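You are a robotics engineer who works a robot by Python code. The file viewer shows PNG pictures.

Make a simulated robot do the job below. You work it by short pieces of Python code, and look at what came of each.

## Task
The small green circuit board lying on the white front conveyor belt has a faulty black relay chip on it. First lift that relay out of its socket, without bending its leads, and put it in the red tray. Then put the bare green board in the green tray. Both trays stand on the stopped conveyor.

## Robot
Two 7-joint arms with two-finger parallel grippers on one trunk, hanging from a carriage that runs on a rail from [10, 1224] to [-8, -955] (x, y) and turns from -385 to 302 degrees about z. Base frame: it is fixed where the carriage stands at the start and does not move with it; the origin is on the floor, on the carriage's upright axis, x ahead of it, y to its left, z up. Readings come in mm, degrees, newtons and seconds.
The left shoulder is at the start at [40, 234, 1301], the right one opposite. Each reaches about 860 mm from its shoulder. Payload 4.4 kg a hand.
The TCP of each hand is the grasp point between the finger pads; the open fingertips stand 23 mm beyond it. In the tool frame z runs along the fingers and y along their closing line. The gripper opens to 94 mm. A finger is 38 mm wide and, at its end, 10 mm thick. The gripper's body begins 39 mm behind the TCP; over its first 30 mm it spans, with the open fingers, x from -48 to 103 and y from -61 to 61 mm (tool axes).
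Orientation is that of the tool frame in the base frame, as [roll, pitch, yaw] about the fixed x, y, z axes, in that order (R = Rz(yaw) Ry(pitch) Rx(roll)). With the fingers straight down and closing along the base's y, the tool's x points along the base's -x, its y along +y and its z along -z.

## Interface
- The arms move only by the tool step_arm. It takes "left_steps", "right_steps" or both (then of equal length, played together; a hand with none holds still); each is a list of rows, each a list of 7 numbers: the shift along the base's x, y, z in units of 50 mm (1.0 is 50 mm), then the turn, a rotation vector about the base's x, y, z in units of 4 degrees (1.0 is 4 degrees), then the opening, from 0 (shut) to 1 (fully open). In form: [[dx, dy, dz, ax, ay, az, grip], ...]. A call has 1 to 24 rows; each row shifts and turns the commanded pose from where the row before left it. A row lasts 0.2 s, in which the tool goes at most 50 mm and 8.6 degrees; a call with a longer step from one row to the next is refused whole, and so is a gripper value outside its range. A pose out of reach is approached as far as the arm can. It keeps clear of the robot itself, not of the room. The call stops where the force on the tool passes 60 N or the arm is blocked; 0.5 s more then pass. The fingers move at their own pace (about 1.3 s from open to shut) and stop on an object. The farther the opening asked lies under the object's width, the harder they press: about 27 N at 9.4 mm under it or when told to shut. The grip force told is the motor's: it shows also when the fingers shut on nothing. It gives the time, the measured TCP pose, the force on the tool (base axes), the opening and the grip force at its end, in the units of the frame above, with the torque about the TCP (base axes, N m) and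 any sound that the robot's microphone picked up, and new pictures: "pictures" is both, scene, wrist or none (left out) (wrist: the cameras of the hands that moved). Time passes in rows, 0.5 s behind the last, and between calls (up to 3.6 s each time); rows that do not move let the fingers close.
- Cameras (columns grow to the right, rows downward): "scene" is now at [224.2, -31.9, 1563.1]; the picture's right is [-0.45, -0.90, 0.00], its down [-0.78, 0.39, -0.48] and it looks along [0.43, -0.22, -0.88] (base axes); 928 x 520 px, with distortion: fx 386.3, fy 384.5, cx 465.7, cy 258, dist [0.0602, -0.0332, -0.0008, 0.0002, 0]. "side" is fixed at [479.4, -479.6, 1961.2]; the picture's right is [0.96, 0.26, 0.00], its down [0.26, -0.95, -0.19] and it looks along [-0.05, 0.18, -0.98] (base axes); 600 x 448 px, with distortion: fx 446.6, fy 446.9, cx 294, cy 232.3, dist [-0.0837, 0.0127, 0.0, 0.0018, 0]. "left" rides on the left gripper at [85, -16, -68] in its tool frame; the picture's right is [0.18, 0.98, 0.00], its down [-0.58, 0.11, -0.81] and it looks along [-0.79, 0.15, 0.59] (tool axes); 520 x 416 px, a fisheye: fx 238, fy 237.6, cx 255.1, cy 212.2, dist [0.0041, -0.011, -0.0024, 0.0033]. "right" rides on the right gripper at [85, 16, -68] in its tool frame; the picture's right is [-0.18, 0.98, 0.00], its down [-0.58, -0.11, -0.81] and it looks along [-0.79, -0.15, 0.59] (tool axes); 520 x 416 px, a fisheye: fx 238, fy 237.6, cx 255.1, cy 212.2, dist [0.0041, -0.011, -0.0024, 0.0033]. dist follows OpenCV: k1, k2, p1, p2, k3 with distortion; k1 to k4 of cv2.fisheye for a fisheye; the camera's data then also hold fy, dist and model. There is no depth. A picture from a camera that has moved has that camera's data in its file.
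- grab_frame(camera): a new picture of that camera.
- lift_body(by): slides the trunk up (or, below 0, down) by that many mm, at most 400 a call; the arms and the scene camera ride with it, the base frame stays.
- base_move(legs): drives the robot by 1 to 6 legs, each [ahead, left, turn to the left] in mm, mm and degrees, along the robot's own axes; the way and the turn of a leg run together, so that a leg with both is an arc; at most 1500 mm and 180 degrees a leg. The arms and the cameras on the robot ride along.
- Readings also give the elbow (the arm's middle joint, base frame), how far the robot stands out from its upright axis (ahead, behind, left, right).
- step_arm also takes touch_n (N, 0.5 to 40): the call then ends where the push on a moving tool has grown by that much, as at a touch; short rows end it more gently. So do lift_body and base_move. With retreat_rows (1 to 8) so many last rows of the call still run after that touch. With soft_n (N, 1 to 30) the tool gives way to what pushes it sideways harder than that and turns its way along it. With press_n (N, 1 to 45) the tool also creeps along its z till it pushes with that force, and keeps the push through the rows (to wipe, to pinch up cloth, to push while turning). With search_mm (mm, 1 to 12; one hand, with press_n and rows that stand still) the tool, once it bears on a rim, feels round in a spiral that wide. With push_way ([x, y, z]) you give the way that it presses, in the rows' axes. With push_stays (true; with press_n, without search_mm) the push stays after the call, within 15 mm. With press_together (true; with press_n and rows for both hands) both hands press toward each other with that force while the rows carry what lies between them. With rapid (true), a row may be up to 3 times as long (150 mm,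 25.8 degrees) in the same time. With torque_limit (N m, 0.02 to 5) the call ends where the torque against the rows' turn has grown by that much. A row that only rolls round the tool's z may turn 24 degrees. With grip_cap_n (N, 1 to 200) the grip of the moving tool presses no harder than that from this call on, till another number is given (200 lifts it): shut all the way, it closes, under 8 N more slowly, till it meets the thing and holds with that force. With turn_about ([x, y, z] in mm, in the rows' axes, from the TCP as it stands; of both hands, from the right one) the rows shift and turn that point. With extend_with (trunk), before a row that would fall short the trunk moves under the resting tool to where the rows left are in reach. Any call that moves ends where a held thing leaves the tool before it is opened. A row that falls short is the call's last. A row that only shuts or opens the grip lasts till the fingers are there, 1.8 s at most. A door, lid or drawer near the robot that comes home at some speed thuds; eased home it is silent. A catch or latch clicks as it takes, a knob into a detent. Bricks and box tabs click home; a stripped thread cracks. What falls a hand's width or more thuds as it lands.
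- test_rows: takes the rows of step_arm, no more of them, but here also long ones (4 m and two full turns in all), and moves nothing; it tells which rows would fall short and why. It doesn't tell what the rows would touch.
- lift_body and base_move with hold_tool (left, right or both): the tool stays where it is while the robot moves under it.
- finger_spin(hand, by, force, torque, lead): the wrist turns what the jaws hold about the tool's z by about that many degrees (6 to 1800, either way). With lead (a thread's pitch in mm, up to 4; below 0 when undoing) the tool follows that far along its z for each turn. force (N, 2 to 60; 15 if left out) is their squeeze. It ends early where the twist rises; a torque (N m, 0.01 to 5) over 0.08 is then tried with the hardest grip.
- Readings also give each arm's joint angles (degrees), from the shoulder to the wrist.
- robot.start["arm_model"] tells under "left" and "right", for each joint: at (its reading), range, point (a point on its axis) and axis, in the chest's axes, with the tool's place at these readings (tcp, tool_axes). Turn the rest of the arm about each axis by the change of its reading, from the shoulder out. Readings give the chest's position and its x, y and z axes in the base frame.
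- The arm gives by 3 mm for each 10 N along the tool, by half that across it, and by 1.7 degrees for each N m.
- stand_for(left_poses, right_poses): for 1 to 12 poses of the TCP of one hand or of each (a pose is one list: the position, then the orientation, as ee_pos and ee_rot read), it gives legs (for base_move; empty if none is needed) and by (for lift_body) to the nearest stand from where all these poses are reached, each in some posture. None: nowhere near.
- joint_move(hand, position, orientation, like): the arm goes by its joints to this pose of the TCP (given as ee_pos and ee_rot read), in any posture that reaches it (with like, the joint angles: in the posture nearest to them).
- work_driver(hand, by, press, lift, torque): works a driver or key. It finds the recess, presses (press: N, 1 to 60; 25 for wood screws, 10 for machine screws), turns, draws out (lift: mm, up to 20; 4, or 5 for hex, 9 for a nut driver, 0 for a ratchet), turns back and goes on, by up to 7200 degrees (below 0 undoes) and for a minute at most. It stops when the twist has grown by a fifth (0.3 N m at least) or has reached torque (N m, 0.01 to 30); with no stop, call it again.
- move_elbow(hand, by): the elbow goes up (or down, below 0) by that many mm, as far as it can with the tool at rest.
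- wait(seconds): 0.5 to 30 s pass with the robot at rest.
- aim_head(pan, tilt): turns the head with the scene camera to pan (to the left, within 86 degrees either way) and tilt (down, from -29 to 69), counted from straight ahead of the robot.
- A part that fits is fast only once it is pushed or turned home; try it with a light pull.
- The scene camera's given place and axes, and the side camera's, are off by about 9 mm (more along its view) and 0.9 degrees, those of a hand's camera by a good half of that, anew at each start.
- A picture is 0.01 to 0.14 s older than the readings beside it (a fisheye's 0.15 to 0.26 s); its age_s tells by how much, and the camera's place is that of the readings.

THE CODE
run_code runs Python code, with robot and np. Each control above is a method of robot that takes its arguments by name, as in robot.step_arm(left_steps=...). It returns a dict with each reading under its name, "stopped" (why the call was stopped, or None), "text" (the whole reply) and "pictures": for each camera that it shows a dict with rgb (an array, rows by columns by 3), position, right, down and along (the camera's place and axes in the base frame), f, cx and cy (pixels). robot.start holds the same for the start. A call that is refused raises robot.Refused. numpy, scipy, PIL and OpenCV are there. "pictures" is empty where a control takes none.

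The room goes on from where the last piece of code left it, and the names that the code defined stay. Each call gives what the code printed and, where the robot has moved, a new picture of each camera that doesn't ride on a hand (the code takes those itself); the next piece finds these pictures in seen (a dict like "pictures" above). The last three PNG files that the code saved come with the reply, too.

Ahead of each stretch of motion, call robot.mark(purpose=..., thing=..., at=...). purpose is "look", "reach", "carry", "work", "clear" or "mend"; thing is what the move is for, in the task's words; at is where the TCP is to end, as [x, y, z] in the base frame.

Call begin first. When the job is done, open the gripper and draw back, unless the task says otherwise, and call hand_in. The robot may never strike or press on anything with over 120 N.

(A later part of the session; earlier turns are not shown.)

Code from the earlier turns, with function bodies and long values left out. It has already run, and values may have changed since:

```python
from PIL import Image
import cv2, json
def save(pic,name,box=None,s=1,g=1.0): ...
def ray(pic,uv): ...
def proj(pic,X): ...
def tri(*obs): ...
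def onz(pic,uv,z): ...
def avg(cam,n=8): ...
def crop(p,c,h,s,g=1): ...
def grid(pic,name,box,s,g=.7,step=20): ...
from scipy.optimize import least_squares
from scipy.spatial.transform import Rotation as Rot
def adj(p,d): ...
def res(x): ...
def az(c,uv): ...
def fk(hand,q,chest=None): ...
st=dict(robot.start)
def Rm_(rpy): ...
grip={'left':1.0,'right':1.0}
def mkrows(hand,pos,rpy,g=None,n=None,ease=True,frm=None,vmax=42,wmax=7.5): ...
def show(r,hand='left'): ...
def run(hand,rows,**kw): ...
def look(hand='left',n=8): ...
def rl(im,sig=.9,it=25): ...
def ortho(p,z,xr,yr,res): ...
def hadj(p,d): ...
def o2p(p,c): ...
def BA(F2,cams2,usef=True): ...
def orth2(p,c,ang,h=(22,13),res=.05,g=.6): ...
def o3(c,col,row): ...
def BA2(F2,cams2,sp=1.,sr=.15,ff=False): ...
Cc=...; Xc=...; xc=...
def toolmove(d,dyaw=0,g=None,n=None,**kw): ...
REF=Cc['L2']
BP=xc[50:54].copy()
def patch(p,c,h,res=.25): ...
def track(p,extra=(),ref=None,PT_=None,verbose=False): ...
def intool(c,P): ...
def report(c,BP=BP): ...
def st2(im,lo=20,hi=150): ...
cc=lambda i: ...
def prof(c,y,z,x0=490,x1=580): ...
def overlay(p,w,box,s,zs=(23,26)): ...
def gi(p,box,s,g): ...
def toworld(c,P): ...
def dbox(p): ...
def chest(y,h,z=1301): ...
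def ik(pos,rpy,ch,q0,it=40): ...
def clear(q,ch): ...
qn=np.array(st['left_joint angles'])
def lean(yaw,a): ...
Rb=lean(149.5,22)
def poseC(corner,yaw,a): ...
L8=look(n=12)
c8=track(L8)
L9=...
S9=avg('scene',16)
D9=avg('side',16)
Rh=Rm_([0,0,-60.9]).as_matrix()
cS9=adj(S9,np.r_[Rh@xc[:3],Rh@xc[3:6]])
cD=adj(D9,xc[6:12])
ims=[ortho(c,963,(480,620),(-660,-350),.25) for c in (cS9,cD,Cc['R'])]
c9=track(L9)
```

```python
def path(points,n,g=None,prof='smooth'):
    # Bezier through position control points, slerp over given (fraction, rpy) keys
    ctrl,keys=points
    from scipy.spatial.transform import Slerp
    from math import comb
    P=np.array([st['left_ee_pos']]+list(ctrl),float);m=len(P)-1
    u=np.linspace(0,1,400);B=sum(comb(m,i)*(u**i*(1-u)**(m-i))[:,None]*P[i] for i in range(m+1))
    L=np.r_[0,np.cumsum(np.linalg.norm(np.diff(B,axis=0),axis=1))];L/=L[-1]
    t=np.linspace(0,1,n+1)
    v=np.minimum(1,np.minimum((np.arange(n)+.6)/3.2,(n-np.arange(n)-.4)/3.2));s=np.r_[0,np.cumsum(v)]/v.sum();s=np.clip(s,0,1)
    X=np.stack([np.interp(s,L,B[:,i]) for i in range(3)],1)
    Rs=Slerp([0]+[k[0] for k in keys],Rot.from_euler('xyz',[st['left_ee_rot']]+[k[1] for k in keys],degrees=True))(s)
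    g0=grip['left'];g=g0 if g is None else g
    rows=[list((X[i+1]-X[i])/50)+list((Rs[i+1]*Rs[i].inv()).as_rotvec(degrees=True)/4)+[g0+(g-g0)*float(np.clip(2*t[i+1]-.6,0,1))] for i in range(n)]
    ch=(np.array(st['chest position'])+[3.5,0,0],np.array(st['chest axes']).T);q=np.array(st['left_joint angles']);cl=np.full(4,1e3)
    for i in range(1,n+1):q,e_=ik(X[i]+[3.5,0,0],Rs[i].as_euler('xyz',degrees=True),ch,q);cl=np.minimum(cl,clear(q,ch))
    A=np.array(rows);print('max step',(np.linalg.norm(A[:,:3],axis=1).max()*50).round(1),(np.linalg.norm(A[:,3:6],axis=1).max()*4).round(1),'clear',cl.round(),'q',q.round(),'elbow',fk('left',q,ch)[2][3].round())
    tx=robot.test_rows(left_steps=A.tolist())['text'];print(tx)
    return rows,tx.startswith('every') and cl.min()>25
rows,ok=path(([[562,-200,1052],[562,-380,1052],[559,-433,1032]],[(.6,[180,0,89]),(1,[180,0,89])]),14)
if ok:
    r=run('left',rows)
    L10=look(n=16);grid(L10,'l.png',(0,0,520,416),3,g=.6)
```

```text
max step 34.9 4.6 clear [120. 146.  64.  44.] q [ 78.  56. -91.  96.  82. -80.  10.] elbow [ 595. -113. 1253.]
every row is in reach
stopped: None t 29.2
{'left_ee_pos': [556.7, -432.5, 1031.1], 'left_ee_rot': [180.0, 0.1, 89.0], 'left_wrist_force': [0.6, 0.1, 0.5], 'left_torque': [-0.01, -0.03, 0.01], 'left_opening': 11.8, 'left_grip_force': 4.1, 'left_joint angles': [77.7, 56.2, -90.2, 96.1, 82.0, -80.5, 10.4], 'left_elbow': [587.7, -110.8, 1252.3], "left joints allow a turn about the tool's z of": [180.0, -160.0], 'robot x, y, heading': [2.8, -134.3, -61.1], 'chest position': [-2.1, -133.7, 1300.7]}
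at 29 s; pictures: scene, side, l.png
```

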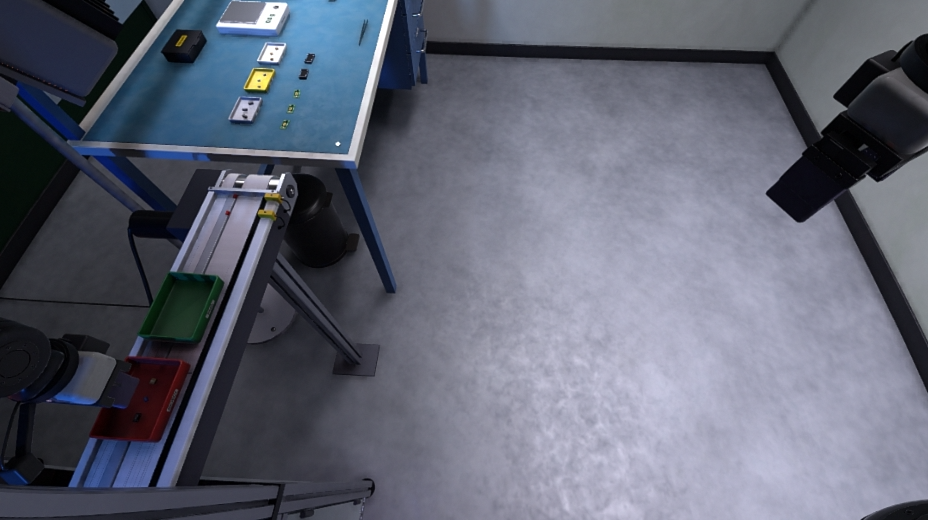

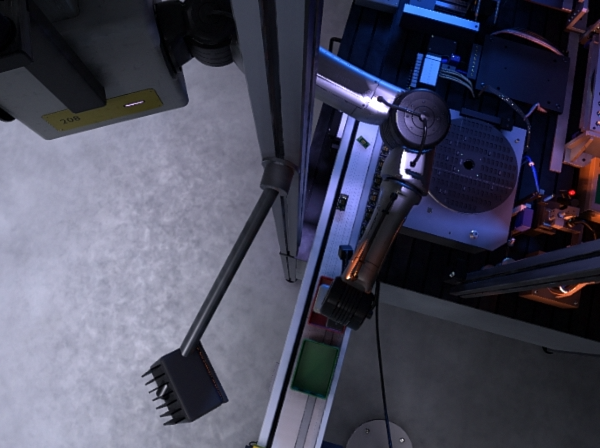

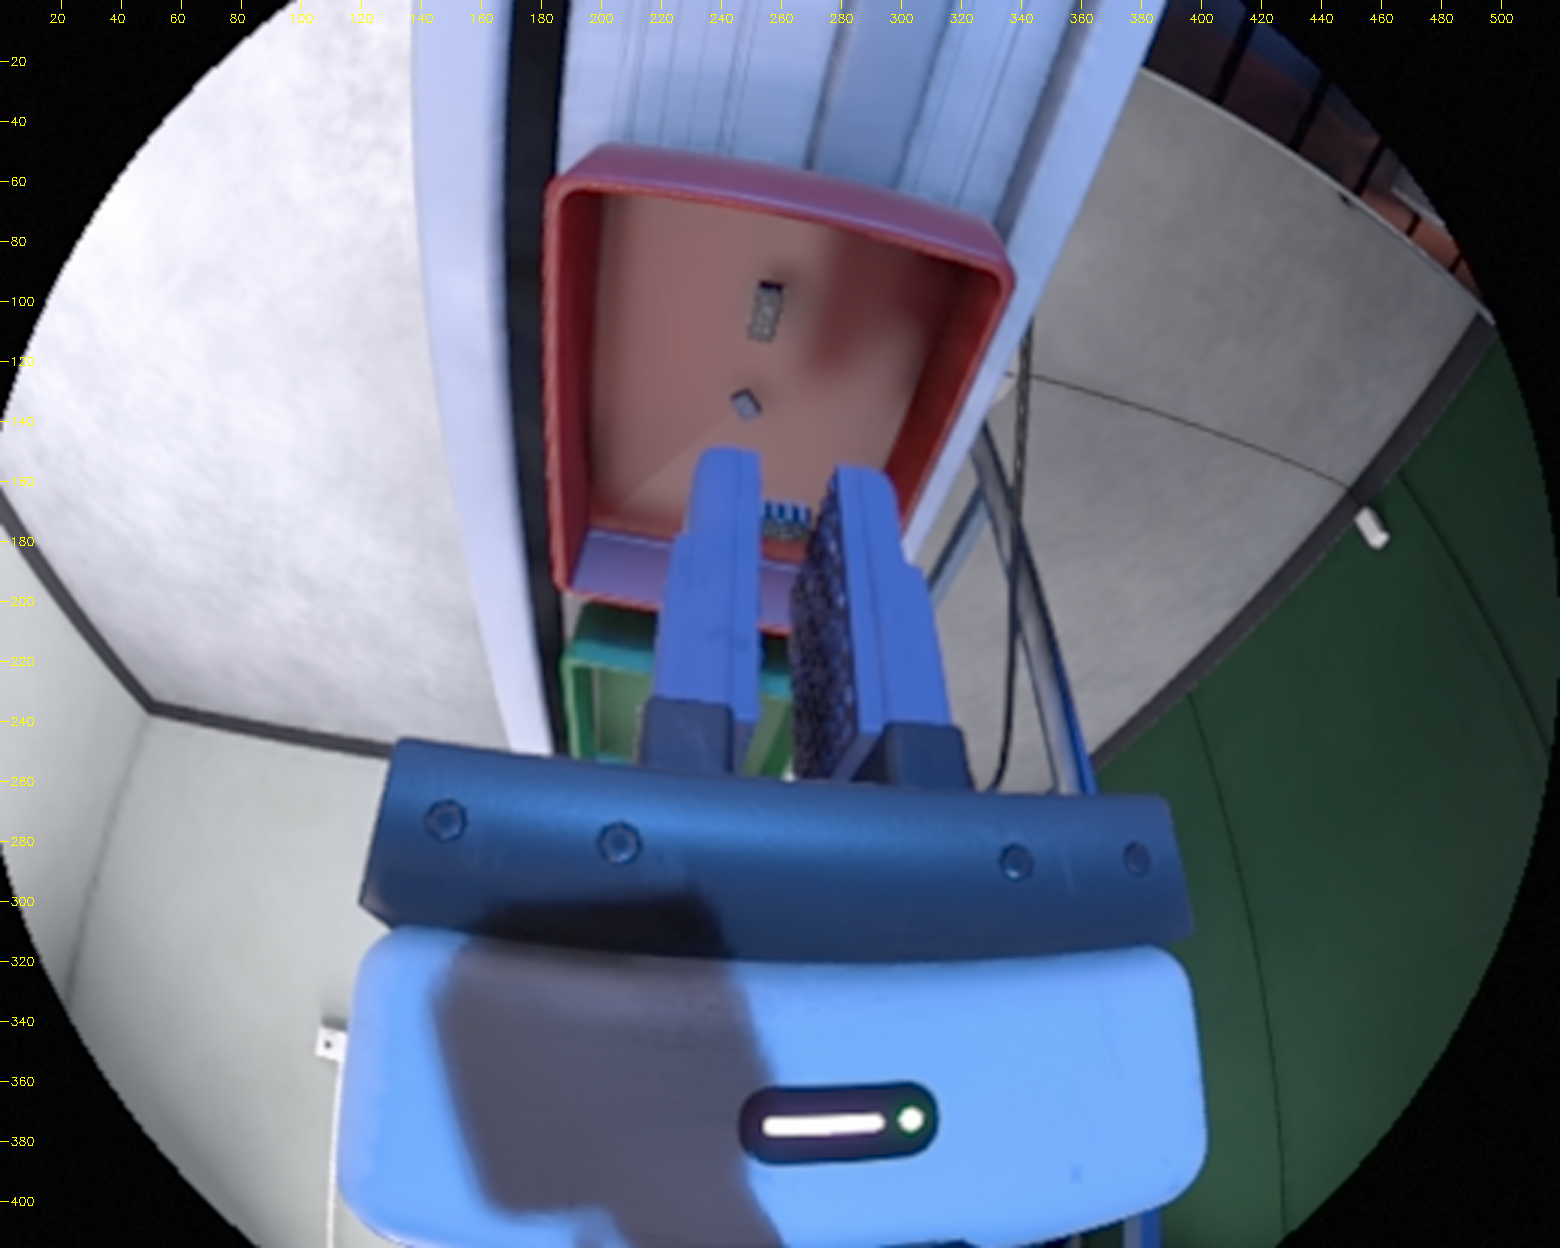

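```python
c10=hadj(L10,xc[18:24]);print(c10['position'],toworld(c10,[0,0,0]))
Image.fromarray(gi(L10,(175,35,345,215),7,.6)).save('l.png')
def og(c,z,xr,yr,res,g=.6,step=10):
    im=(255*(np.clip(ortho(c,z,xr,yr,res),0,255)/255)**g).astype(np.uint8)
    for x_ in range(int(xr[0]//step+1)*step,int(xr[1]),step):
        cv2.putText(im,str(x_),(2,int((x_-xr[0])/res)+4),0,.4,(255,255,0),1)
        for y_ in range(int(yr[0]//step+1)*step,int(yr[1]),step):cv2.circle(im,(int((y_-yr[0])/res),int((x_-xr[0])/res)),1,(255,255,0),-1)
    for y_ in range(int(yr[0]//step+1)*step,int(yr[1]),step):cv2.putText(im,str(y_),(int((y_-yr[0])/res)-18,12),0,.4,(255,255,0),1)
    return im
Image.fromarray(np.hstack([og(c10,962.5,(485,610),(-500,-350),.16),og(c10,983,(485,610),(-500,-365),.16)])).save('z.png')
for c,y in((c10,-350),(c8,-5),(c9,-5),(REF,-5)):
    pr=ortho(c,957.6,(470,620),(y-4,y+4),.1).mean(2).mean(1);g_=np.gradient(cv2.GaussianBlur(pr[:,None],(0,0),3)[:,0])
    from scipy.signal import find_peaks
    print([(round(470+i*.1,1),round(float(g_[i]),1)) for i in find_peaks(abs(g_),height=1.2)[0].tolist()])
```

```text
[ 540.41169004 -339.44513595 1100.79883997] [[ 558.31031944 -432.51120274 1029.85696971]]
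[(474.2, -5.4), (492.6, -2.4), (494.5, -4.5), (506.2, 7.3), (520.8, 1.5), (526.3, 1.3), (536.5, -2.0), (537.9, 1.3), (553.8, -5.2), (555.8, 2.5), (571.9, -2.0), (573.4, 3.3), (577.0, 1.2), (585.4, -2.1), (586.6, 1.8), (594.4, -4.1), (599.4, 3.7), (611.5, -4.3)]
[(472.4, -7.0), (478.9, 7.3), (499.2, -8.6), (510.8, 10.3), (558.2, -6.3), (560.1, 3.2), (576.4, -6.9), (580.6, 5.4), (584.1, -6.3), (585.6, 1.3), (587.9, -1.2), (593.0, -1.6), (598.4, 1.2), (601.7, 9.6), (614.1, -6.7)]
[(470.6, 1.2), (472.4, -7.8), (478.8, 7.7), (499.2, -8.6), (510.9, 10.5), (558.3, -6.0), (560.0, 3.5), (576.5, -6.4), (580.5, 6.0), (584.0, -5.7), (585.4, 1.4), (587.8, -1.4), (592.9, -1.4), (598.3, 1.2), (601.5, 9.1), (613.8, -6.5)]
[(470.6, -6.4), (478.4, 8.9), (499.0, -9.6), (510.8, 10.8), (558.2, -7.0), (559.9, 3.3), (576.5, -7.1), (581.0, 6.5), (582.3, -1.4), (584.4, -5.8), (585.8, 2.5), (588.3, -2.0), (590.5, 2.1), (593.4, -2.7), (594.9, 1.2), (602.5, 9.1), (615.1, -7.0)]
at 29 s; pictures: l.png, z.png
```

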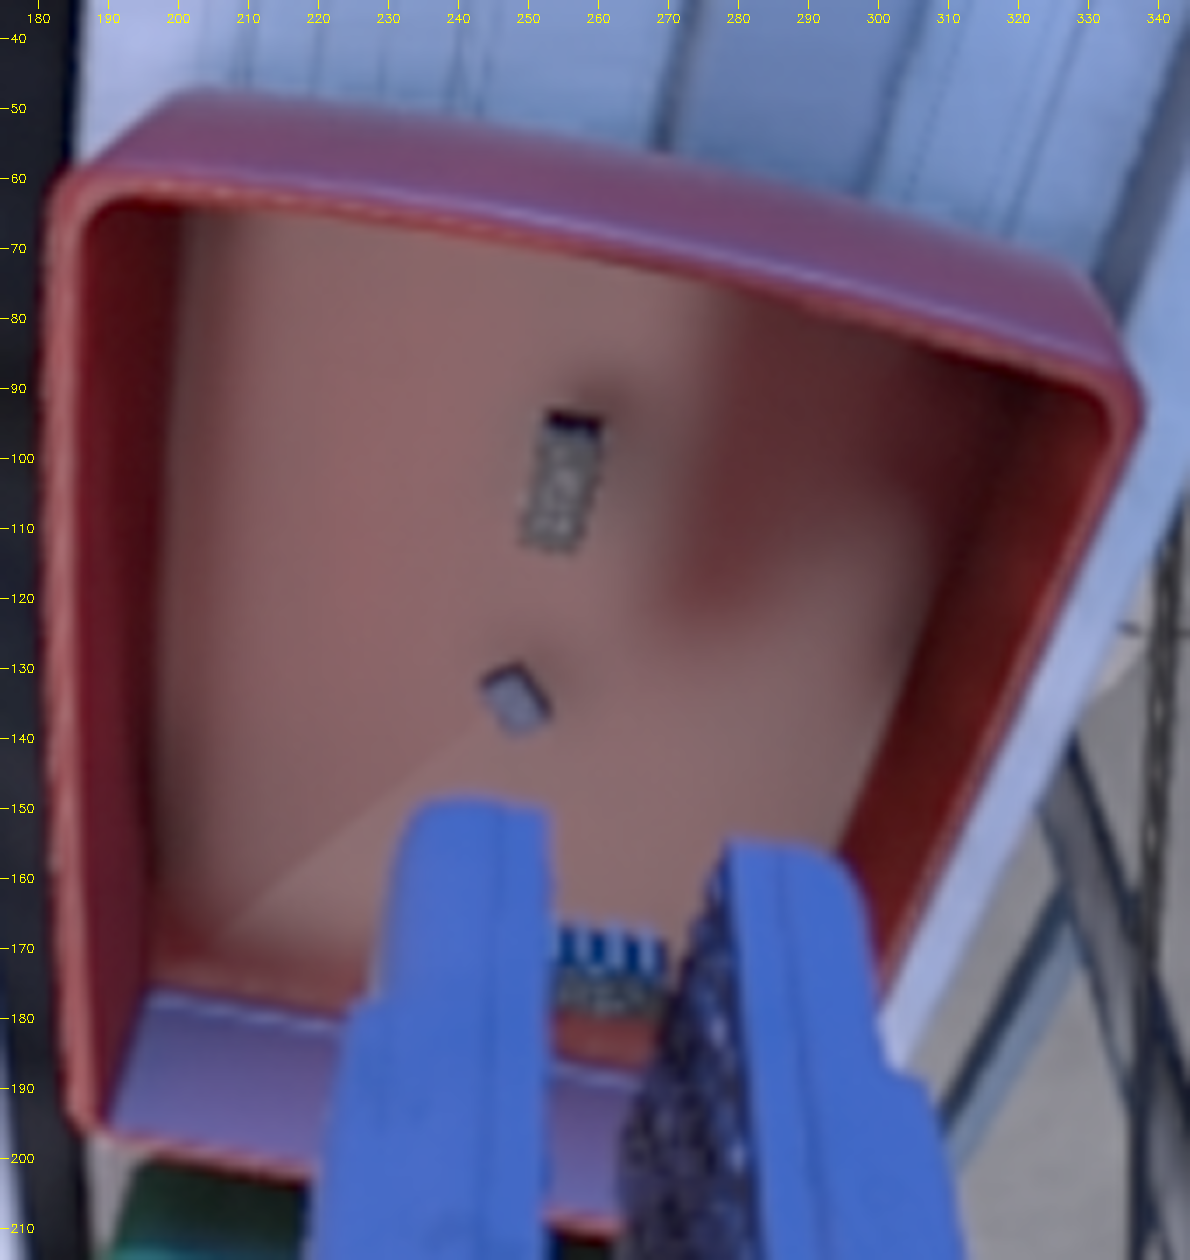

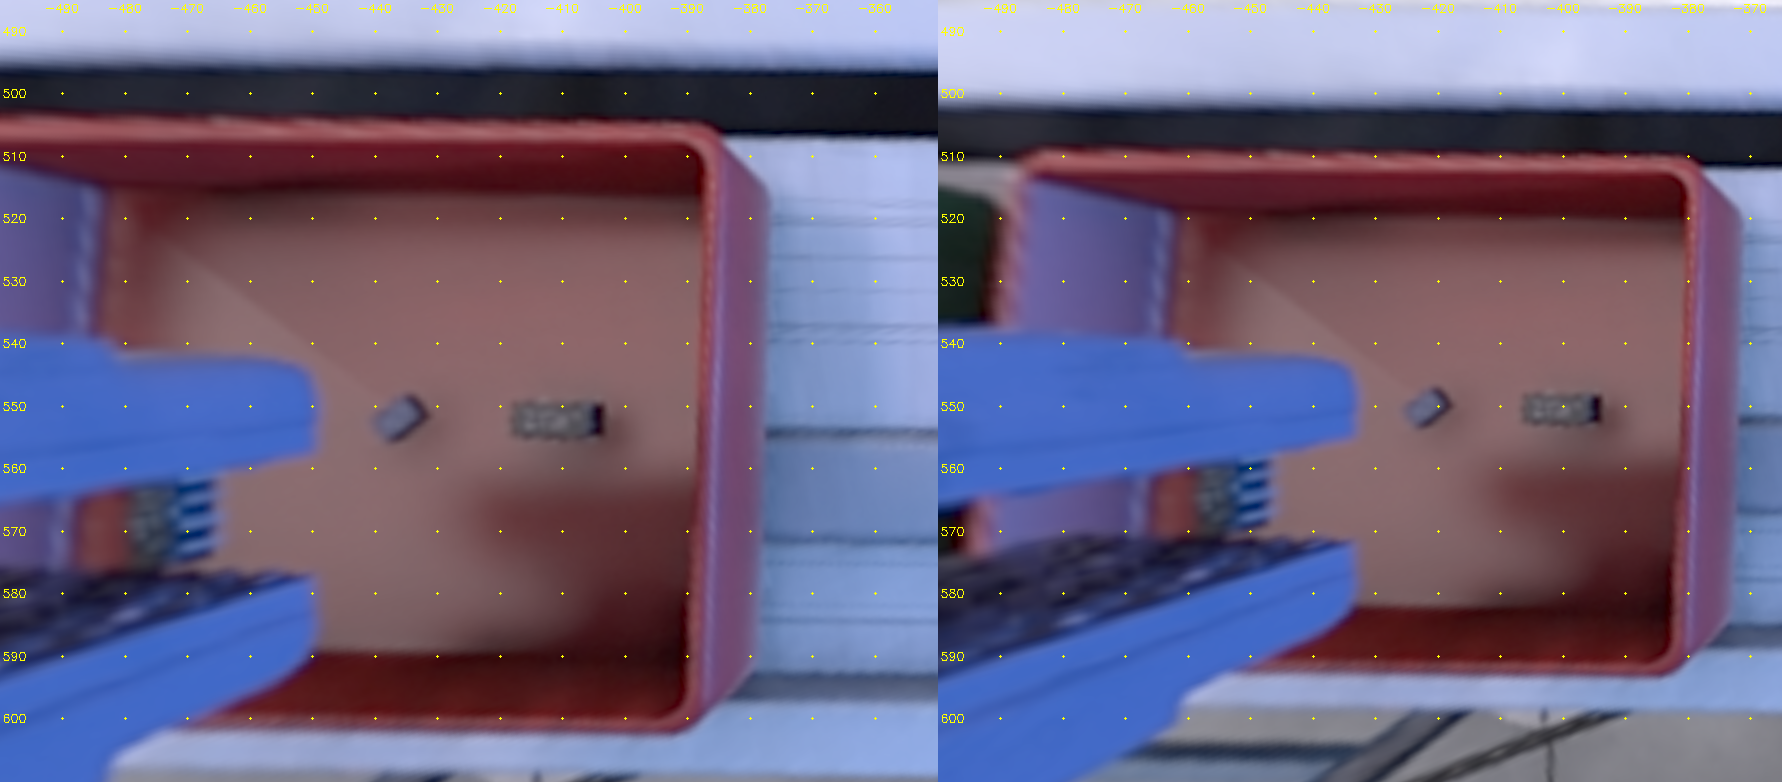

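```python
p0=np.array(st['left_ee_pos'])
rows,ok=path(([p0+[5.7,-3,-10],p0+[5.7,-3,-30]],[(1,[180,0,89])]),6)
r=run('left',rows,touch_n=2.5)
L11=look(n=16)
PTr=[np.array(p,float) for p in([551.3,-432.7,967.5],[552,-408,971],[514,-379,987],[588,-381,987],[513,-483,987],[554,-376,960],[516,-378,963])]
c11=track(L11,ref=c10,PT_=PTr);print(toworld(c11,[[0,0,0],[0,0,29]]))
Image.fromarray(gi(L11,(150,40,350,250),6,.6)).save('l.png')
Image.fromarray(np.hstack([og(c10,966,(485,610),(-500,-360),.16),og(c11,966,(485,610),(-500,-360),.16)])).save('z.png')
S11=avg('scene',12);Image.fromarray(gi(S11,(60,330,200,460),8,.55)).save('s.png')
```

```text
max step 8.4 0.0 clear [117. 140.  81.  74.] q [ 75.  55. -91.  93.  81. -77.   9.] elbow [ 591. -118. 1239.]
every row is in reach
stopped: None t 31.1
{'left_ee_pos': [564.4, -435.1, 1001.4], 'left_ee_rot': [180.0, 0.1, 88.9], 'left_wrist_force': [0.0, 0.8, -0.3], 'left_torque': [-0.01, -0.01, -0.03], 'left_opening': 11.8, 'left_grip_force': 4.0, 'left_joint angles': [75.0, 54.9, -90.6, 92.6, 80.6, -77.6, 8.6], 'left_elbow': [587.5, -116.5, 1241.2], "left joints allow a turn about the tool's z of": [180.0, -160.0], 'robot x, y, heading': [2.8, -134.3, -61.1], 'chest position': [-2.0, -133.7, 1300.7]}
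track n 5 rms 0.73 d [-1.73 -0.11  1.66 -0.13 -0.02 -0.17]
[[ 563.88222508 -435.6294902  1002.0882725 ]
 [ 563.84270933 -435.71118313  973.08812587]]
at 31 s; pictures: scene, side, l.png, z.png, s.png
```

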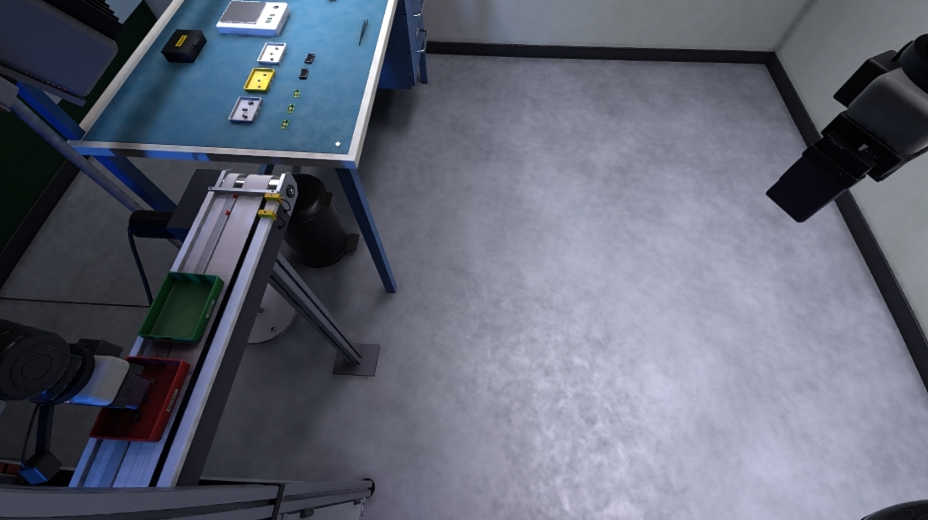

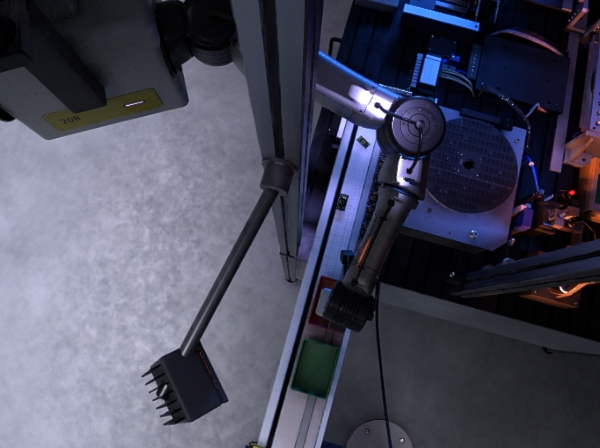

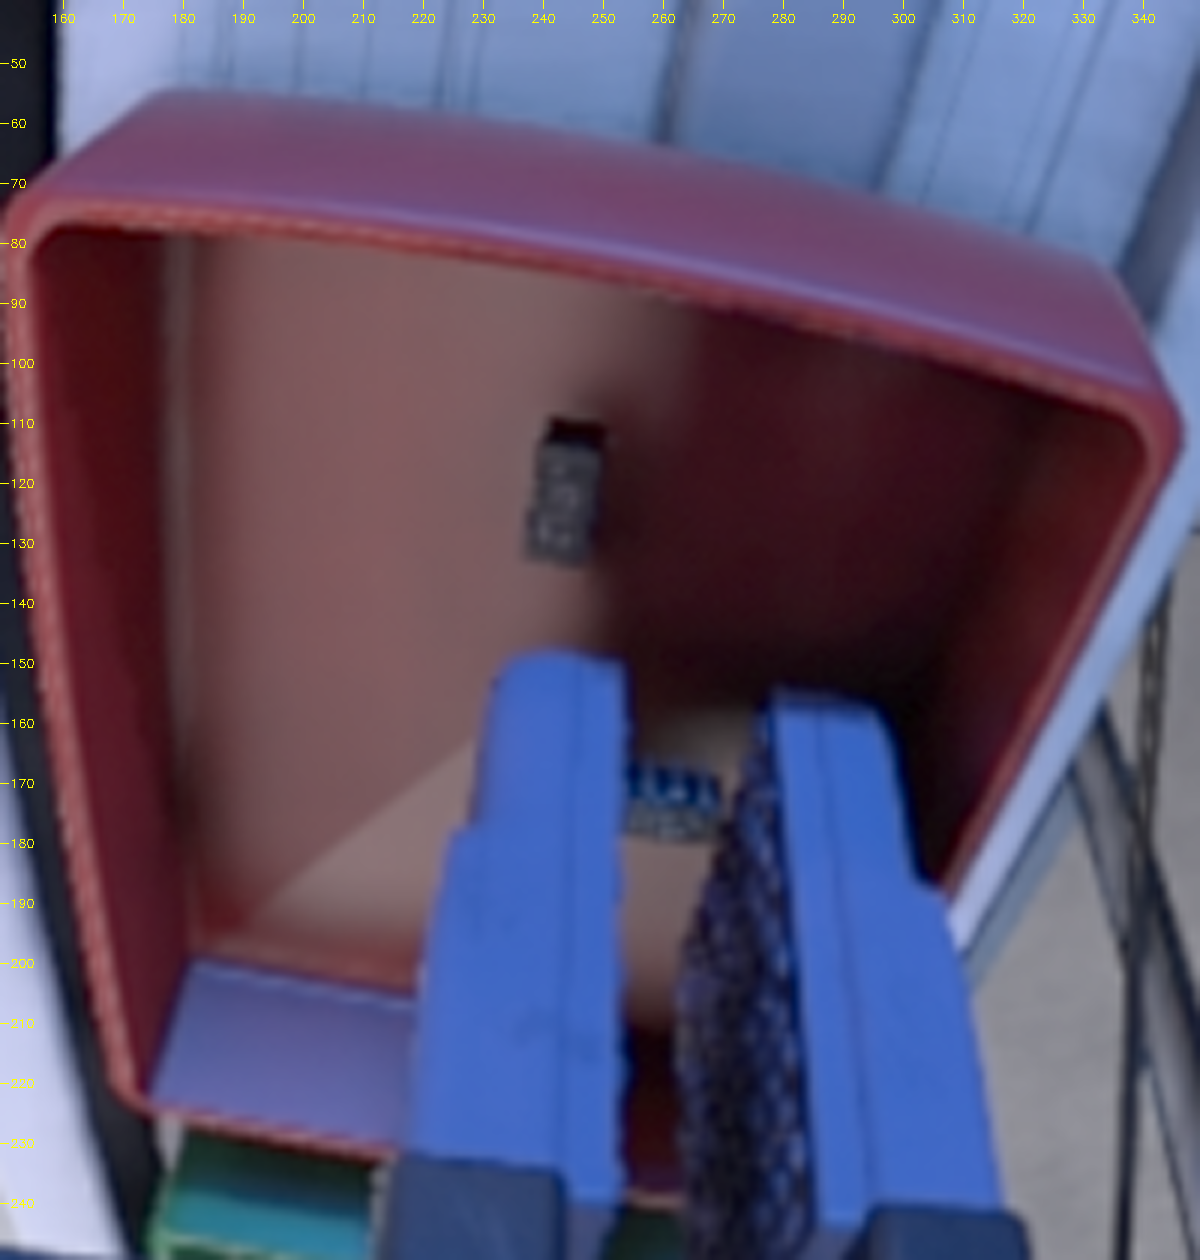

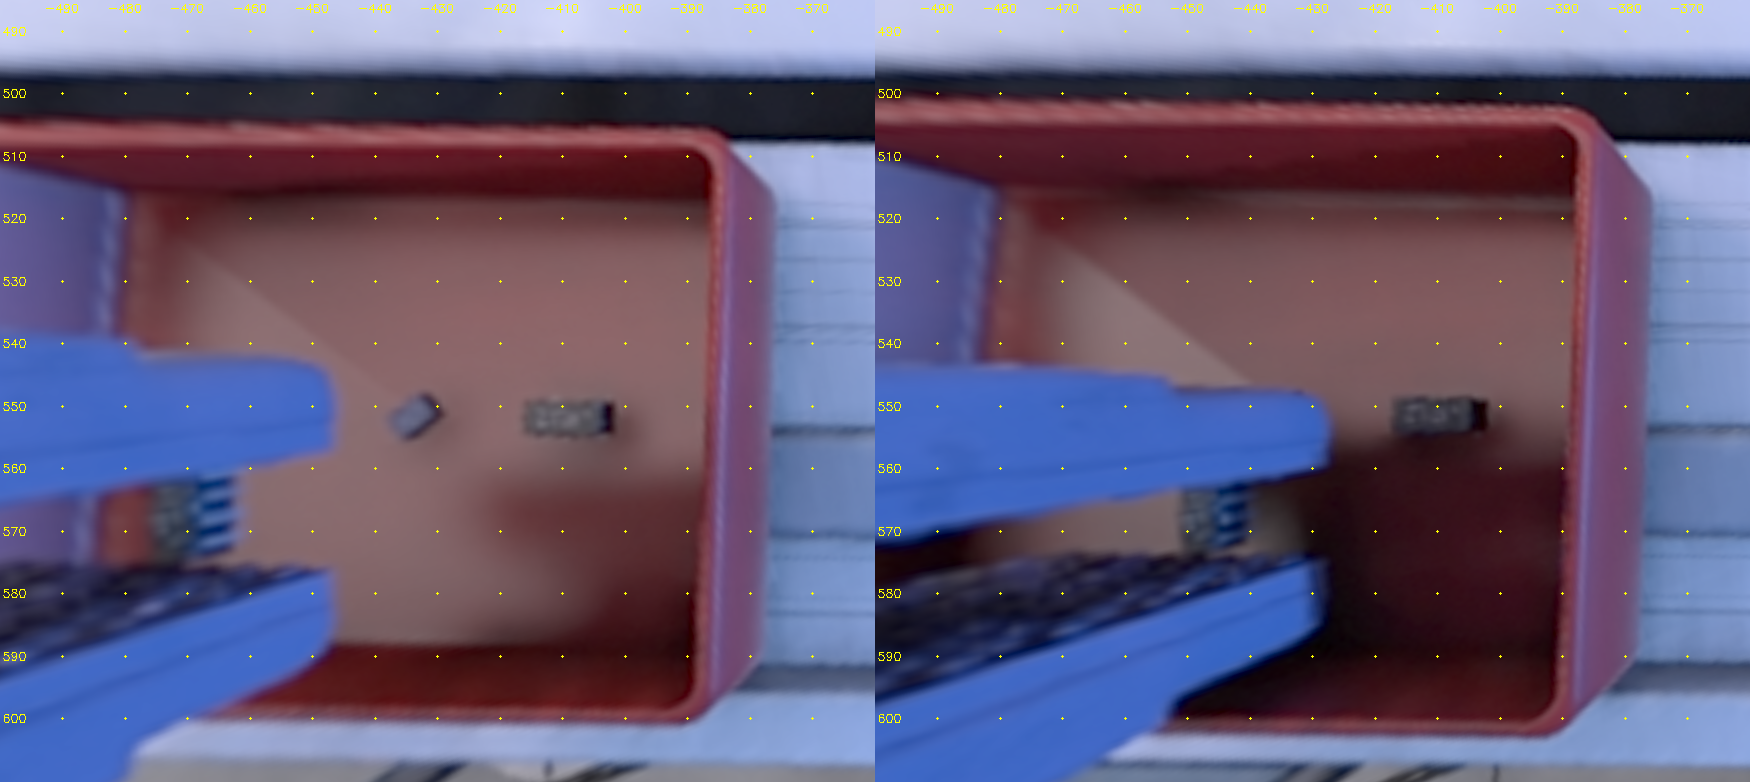

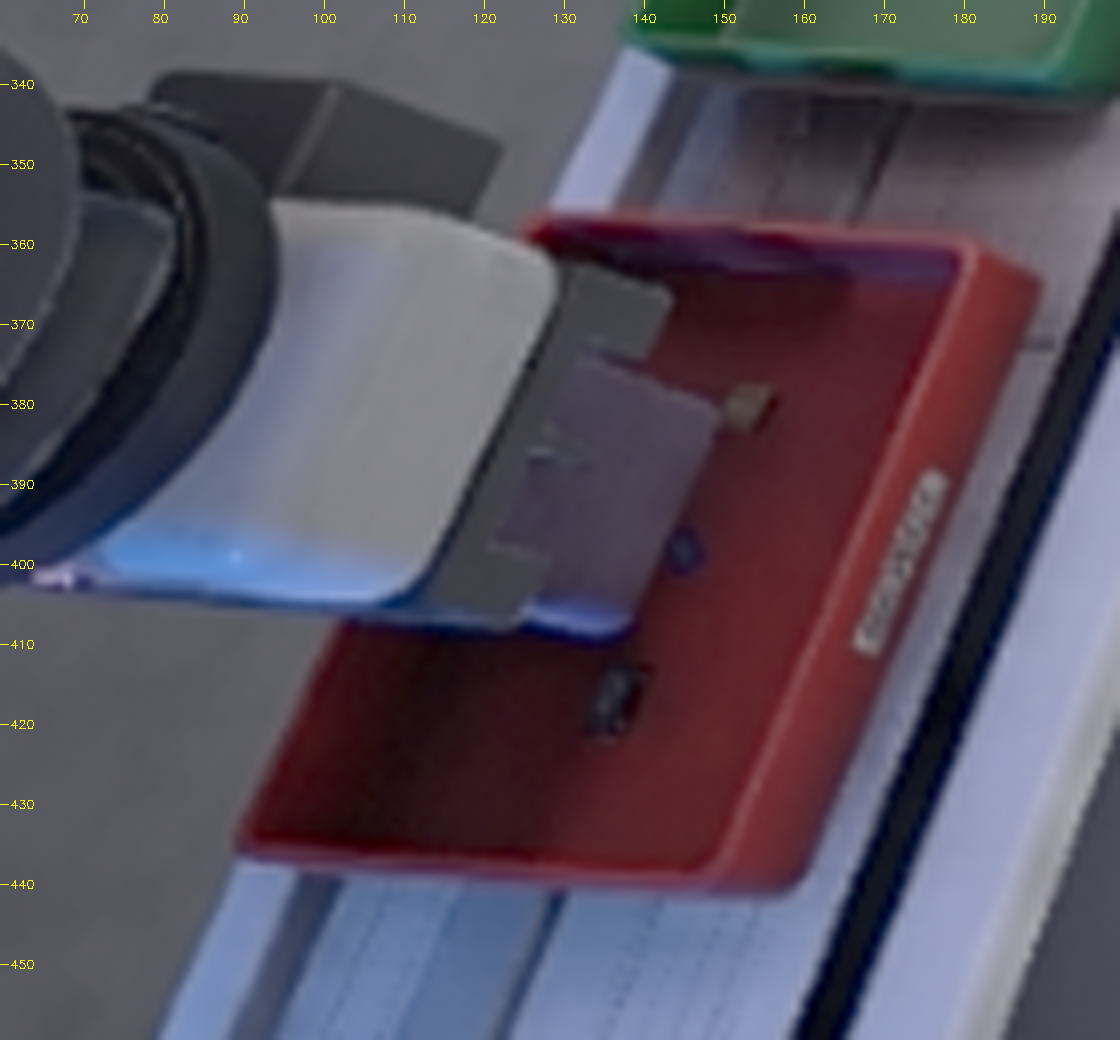

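```python
r=run('left',[[0,0,-d/50,0,0,0,0] for d in(1.5,1.8,1.4,1.0,.6)],touch_n=2)
L12=look(n=12);c12=track(L12,ref=c11,PT_=PTr[1:]);print(toworld(c12,[[0,0,0],[0,0,29]]))
S12=avg('scene',12)
Image.fromarray(np.hstack([gi(L12,(210,100,320,210),8,.55),gi(S12,(80,340,190,450),8,.55)])).save('s.png')
```

```text
stopped: stopped in row 5 (left hand): the force on the tool changed by as much as was asked; the commanded pose now lies on the row's line, as far along as the tool got t 32.8
{'left_ee_pos': [565.2, -435.3, 995.4], 'left_ee_rot': [180.0, 0.1, 88.9], 'left_wrist_force': [-0.2, -0.2, -0.2], 'left_torque': [0.02, -0.01, 0.0], 'left_opening': 11.8, 'left_grip_force': 4.4, 'left_joint angles': [74.5, 54.7, -90.6, 92.4, 80.3, -77.1, 8.7], 'left_elbow': [588.9, -119.5, 1236.6], "left joints allow a turn about the tool's z of": [180.0, -160.0], 'robot x, y, heading': [2.8, -134.4, -61.1], 'chest position': [-2.1, -133.8, 1300.7]}
track n 6 rms 0.52 d [-1.77  0.4   0.9   0.16 -0.88 -0.65]
[[ 563.17349255 -435.92102437  996.15212046]
 [ 563.62574583 -435.85513965  967.15480414]]
at 33 s; pictures: scene, side, s.png
```

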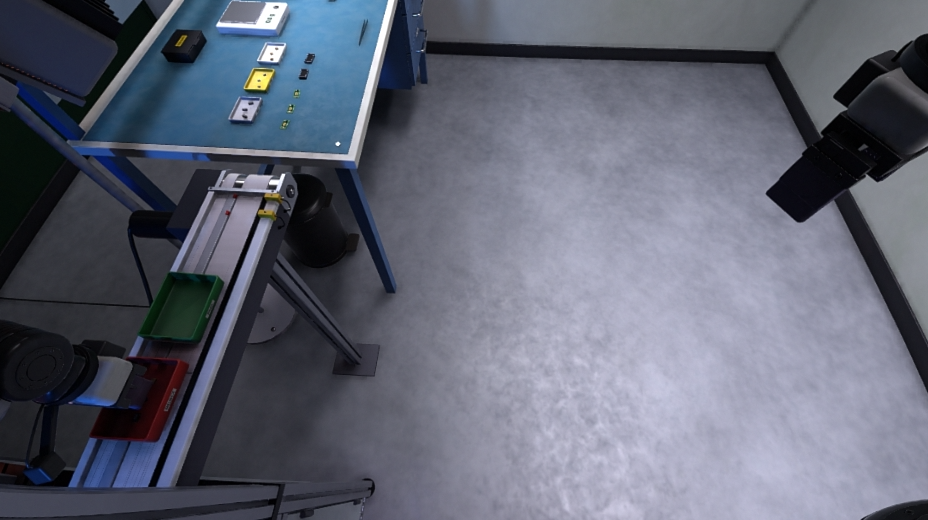

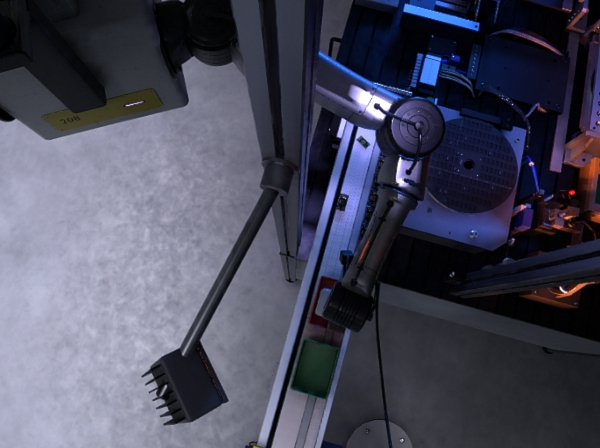

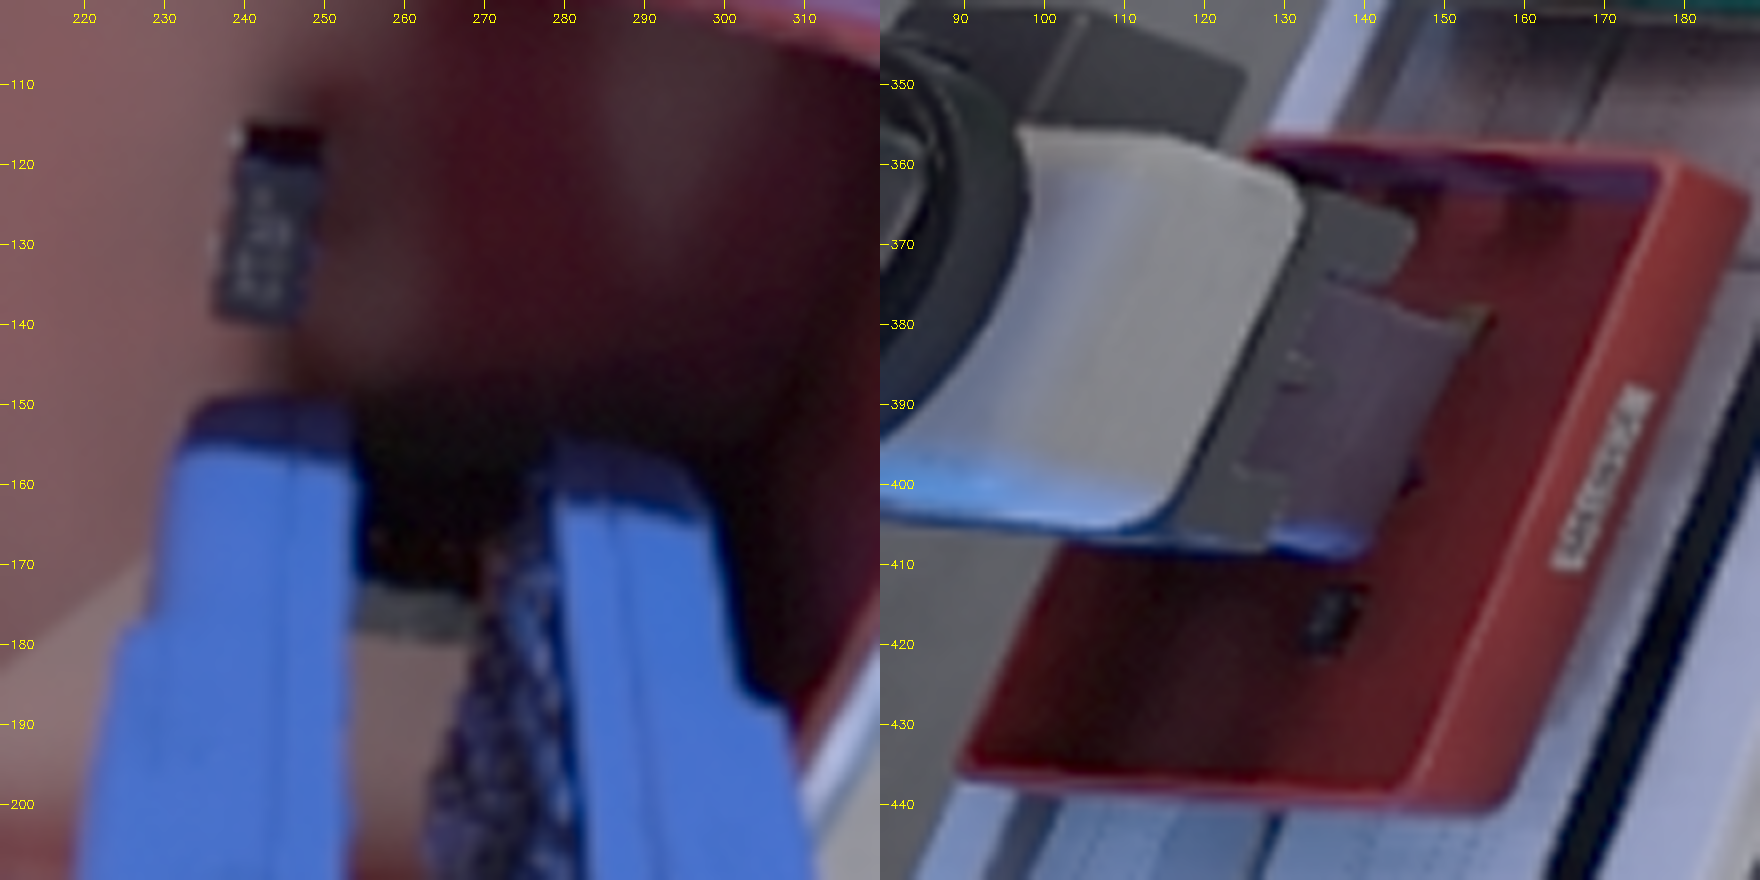

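```python
robot.mark(purpose='clear',thing='black relay chip',at=[563,-430,1040])
r=run('left',[[0,0,0,0,0,0,.18]])
if st['left_opening']>14:
    r=run('left',[[0,dy/50,d/50,0,0,0,.18] for dy,d in((0,3),(0,8),(0,12),(1,12),(3,8))])
L13=look(n=12);S13=avg('scene',12)
Image.fromarray(np.hstack([gi(L13,(200,80,320,200),7,.55),gi(S13,(80,330,200,450),7,.55)])).save('s.png')
```

```text
stopped: None t 33.6
{'left_ee_pos': [565.2, -435.4, 995.5], 'left_ee_rot': [180.0, 0.2, 88.9], 'left_wrist_force': [-0.3, 0.1, 1.3], 'left_mean force': [-0.15, 0.05, 0.24], 'left_torque': [0.0, 0.02, 0.02], 'left_opening': 16.8, 'left_grip_force': 0.1, 'left_joint angles': [74.5, 54.7, -90.6, 92.4, 80.3, -77.1, 8.7], 'left_elbow': [588.9, -119.5, 1236.6], "left joints allow a turn about the tool's z of": [180.0, -160.0], 'robot x, y, heading': [2.8, -134.3, -61.1], 'chest position': [-2.1, -133.8, 1300.7]}
stopped: None t 35.2
{'left_ee_pos': [567.8, -433.3, 1039.3], 'left_ee_rot': [180.0, 0.2, 88.9], 'left_wrist_force': [-0.3, 0.8, -0.1], 'left_torque': [0.02, -0.03, -0.01], 'left_opening': 16.8, 'left_grip_force': 0.0, 'left_joint angles': [77.6, 56.5, -88.6, 95.0, 82.3, -81.6, 8.8], 'left_elbow': [593.1, -110.6, 1251.2], "left joints allow a turn about the tool's z of": [180.0, -160.0], 'robot x, y, heading': [2.8, -134.3, -61.1], 'chest position': [-2.1, -133.8, 1300.7]}
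at 35 s; pictures: scene, side, s.png
```

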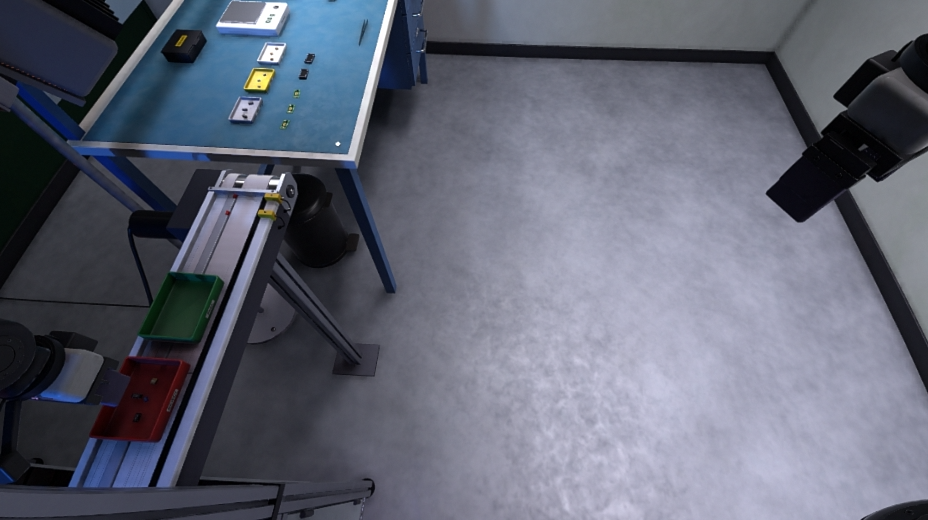

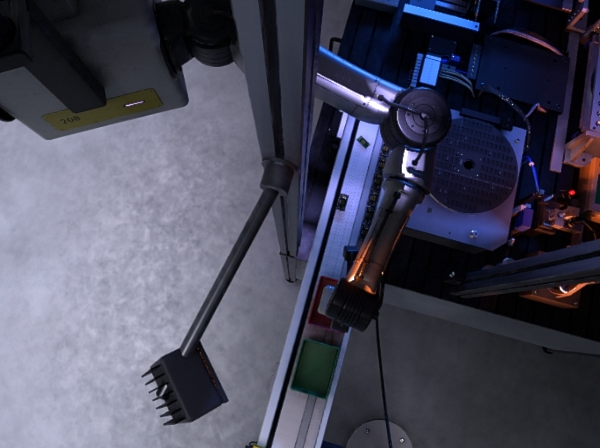

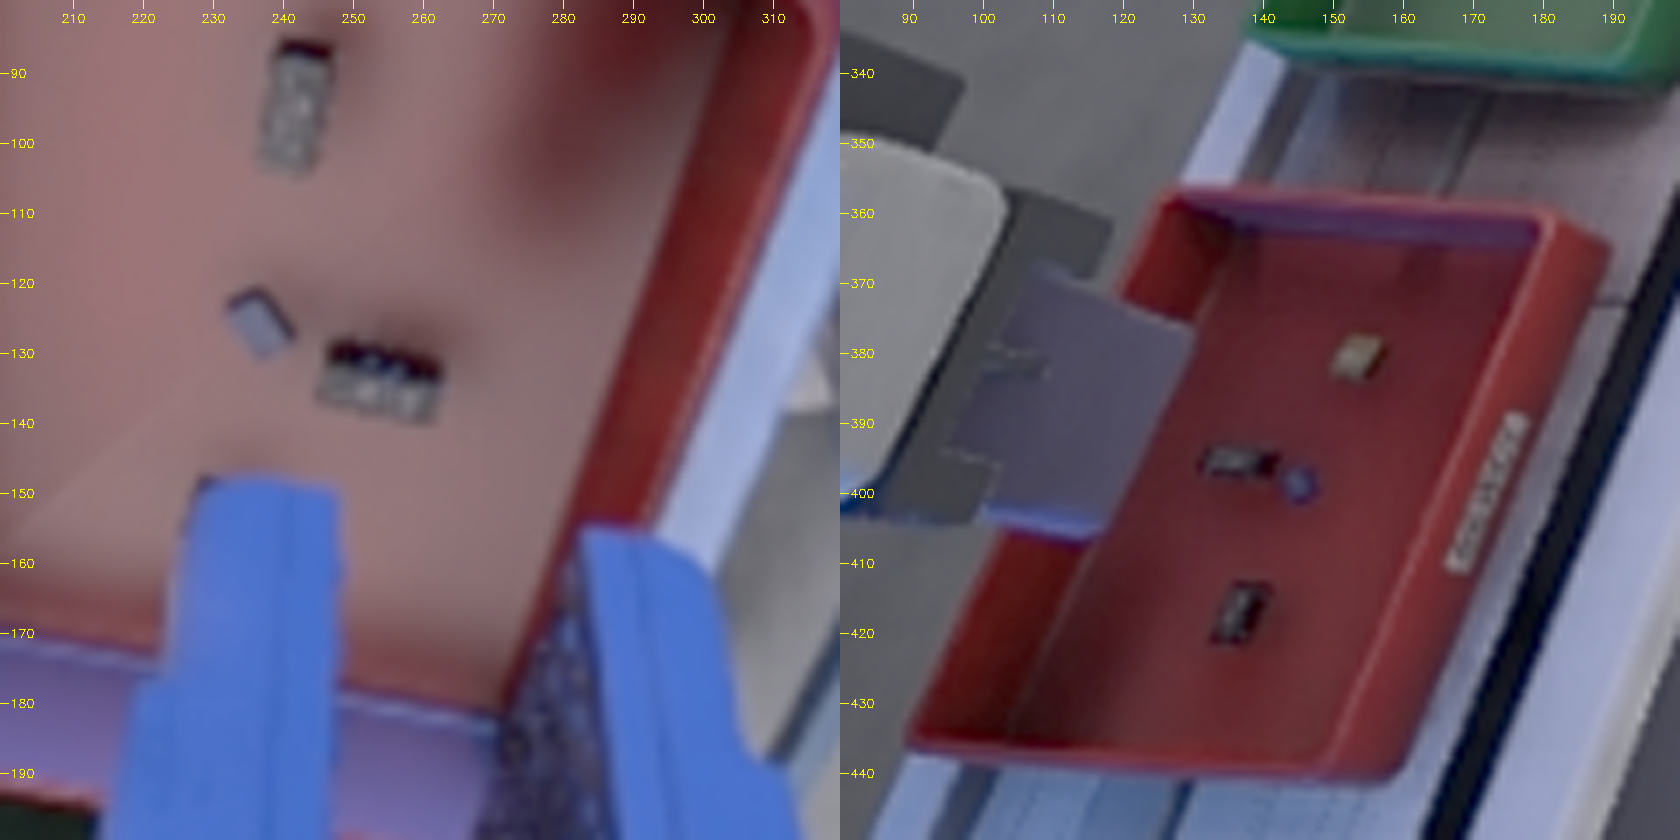

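```python
ob=[((13.9,5.95),(267.1,107.7)),((13.9,-5.95),(263.6,120.6)),((-13.95,5.7),(229,102.3)),((-13.95,-5.7),(227.2,115.1))]
s=least_squares(lambda k:np.concatenate([proj(c8,np.r_[k[:2],BP[2]]+Rm_([0,0,k[2]]).apply([*m,0]))[0]-uv for m,uv in ob]),[531,-41,-30.6])
BQ=np.array([s.x[0],s.x[1],BP[2],s.x[2]]);print(BQ,s.fun.round(1))
ax=Rm_([0,0,BQ[3]]).apply([1,0,0])
pos,rpy=poseC(np.r_[BQ[:2],957.6+24]+3*ax-[3.5,.5,-1],BQ[3]+180+.4,21);print(pos,rpy)
rows,ok=path(([[572,-300,1052],[540,-70,1055],pos],[(.08,[180,0,90]),(.97,rpy),(1,rpy)]),15,g=.27)
if ok:
    robot.mark(purpose='reach',thing='bare green board',at=[float(pos[0]),float(pos[1]),float(pos[2]-24)])
    r=run('left',rows)
    L14=look(n=16);grid(L14,'l.png',(0,0,520,416),3,g=.8)
    c14=track(L14);report(c14,BQ)
    Image.fromarray(gi(L14,(205,130,315,230),11,.6)).save('z.png')
```

```text
[531.46199197 -41.46277025 959.07989347 -30.96166265] [-0.  -0.1  0.1  0.2 -0.1 -0.1 -0.   0.1]
[ 522.66664698  -38.86021511 1011.81492128] [180.         -21.         149.43833735]
max step 33.8 5.9 clear [126. 153.  79.  49.] q [  67.  109. -100.  126.   93.  -75.   43.] elbow [ 499.  201. 1332.]
every row is in reach
stopped: None t 38.7
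{'left_ee_pos': [519.1, -35.2, 1012.6], 'left_ee_rot': [180.0, -21.0, 149.4], 'left_wrist_force': [0.6, -0.1, -0.2], 'left_torque': [0.01, 0.0, 0.01], 'left_opening': 24.5, 'left_grip_force': 0.1, 'left_joint angles': [68.1, 110.0, -101.5, 126.3, 92.5, -74.5, 43.2], 'left_elbow': [490.2, 204.9, 1335.2], "left joints allow a turn about the tool's z of": [210.0, -130.0], 'robot x, y, heading': [2.8, -134.4, -61.1], 'chest position': [-0.5, -133.7, 1302.5]}
track n 4 rms 0.57 d [ 1.34  0.14 -1.18 -0.46 -0.13 -0.48]
board in tool [-29.3    1.61  44.11] axis [-53.59   0.1  -20.29] up [ 20.28  -0.38 -53.59]
at 39 s; pictures: scene, side, l.png, z.png
```

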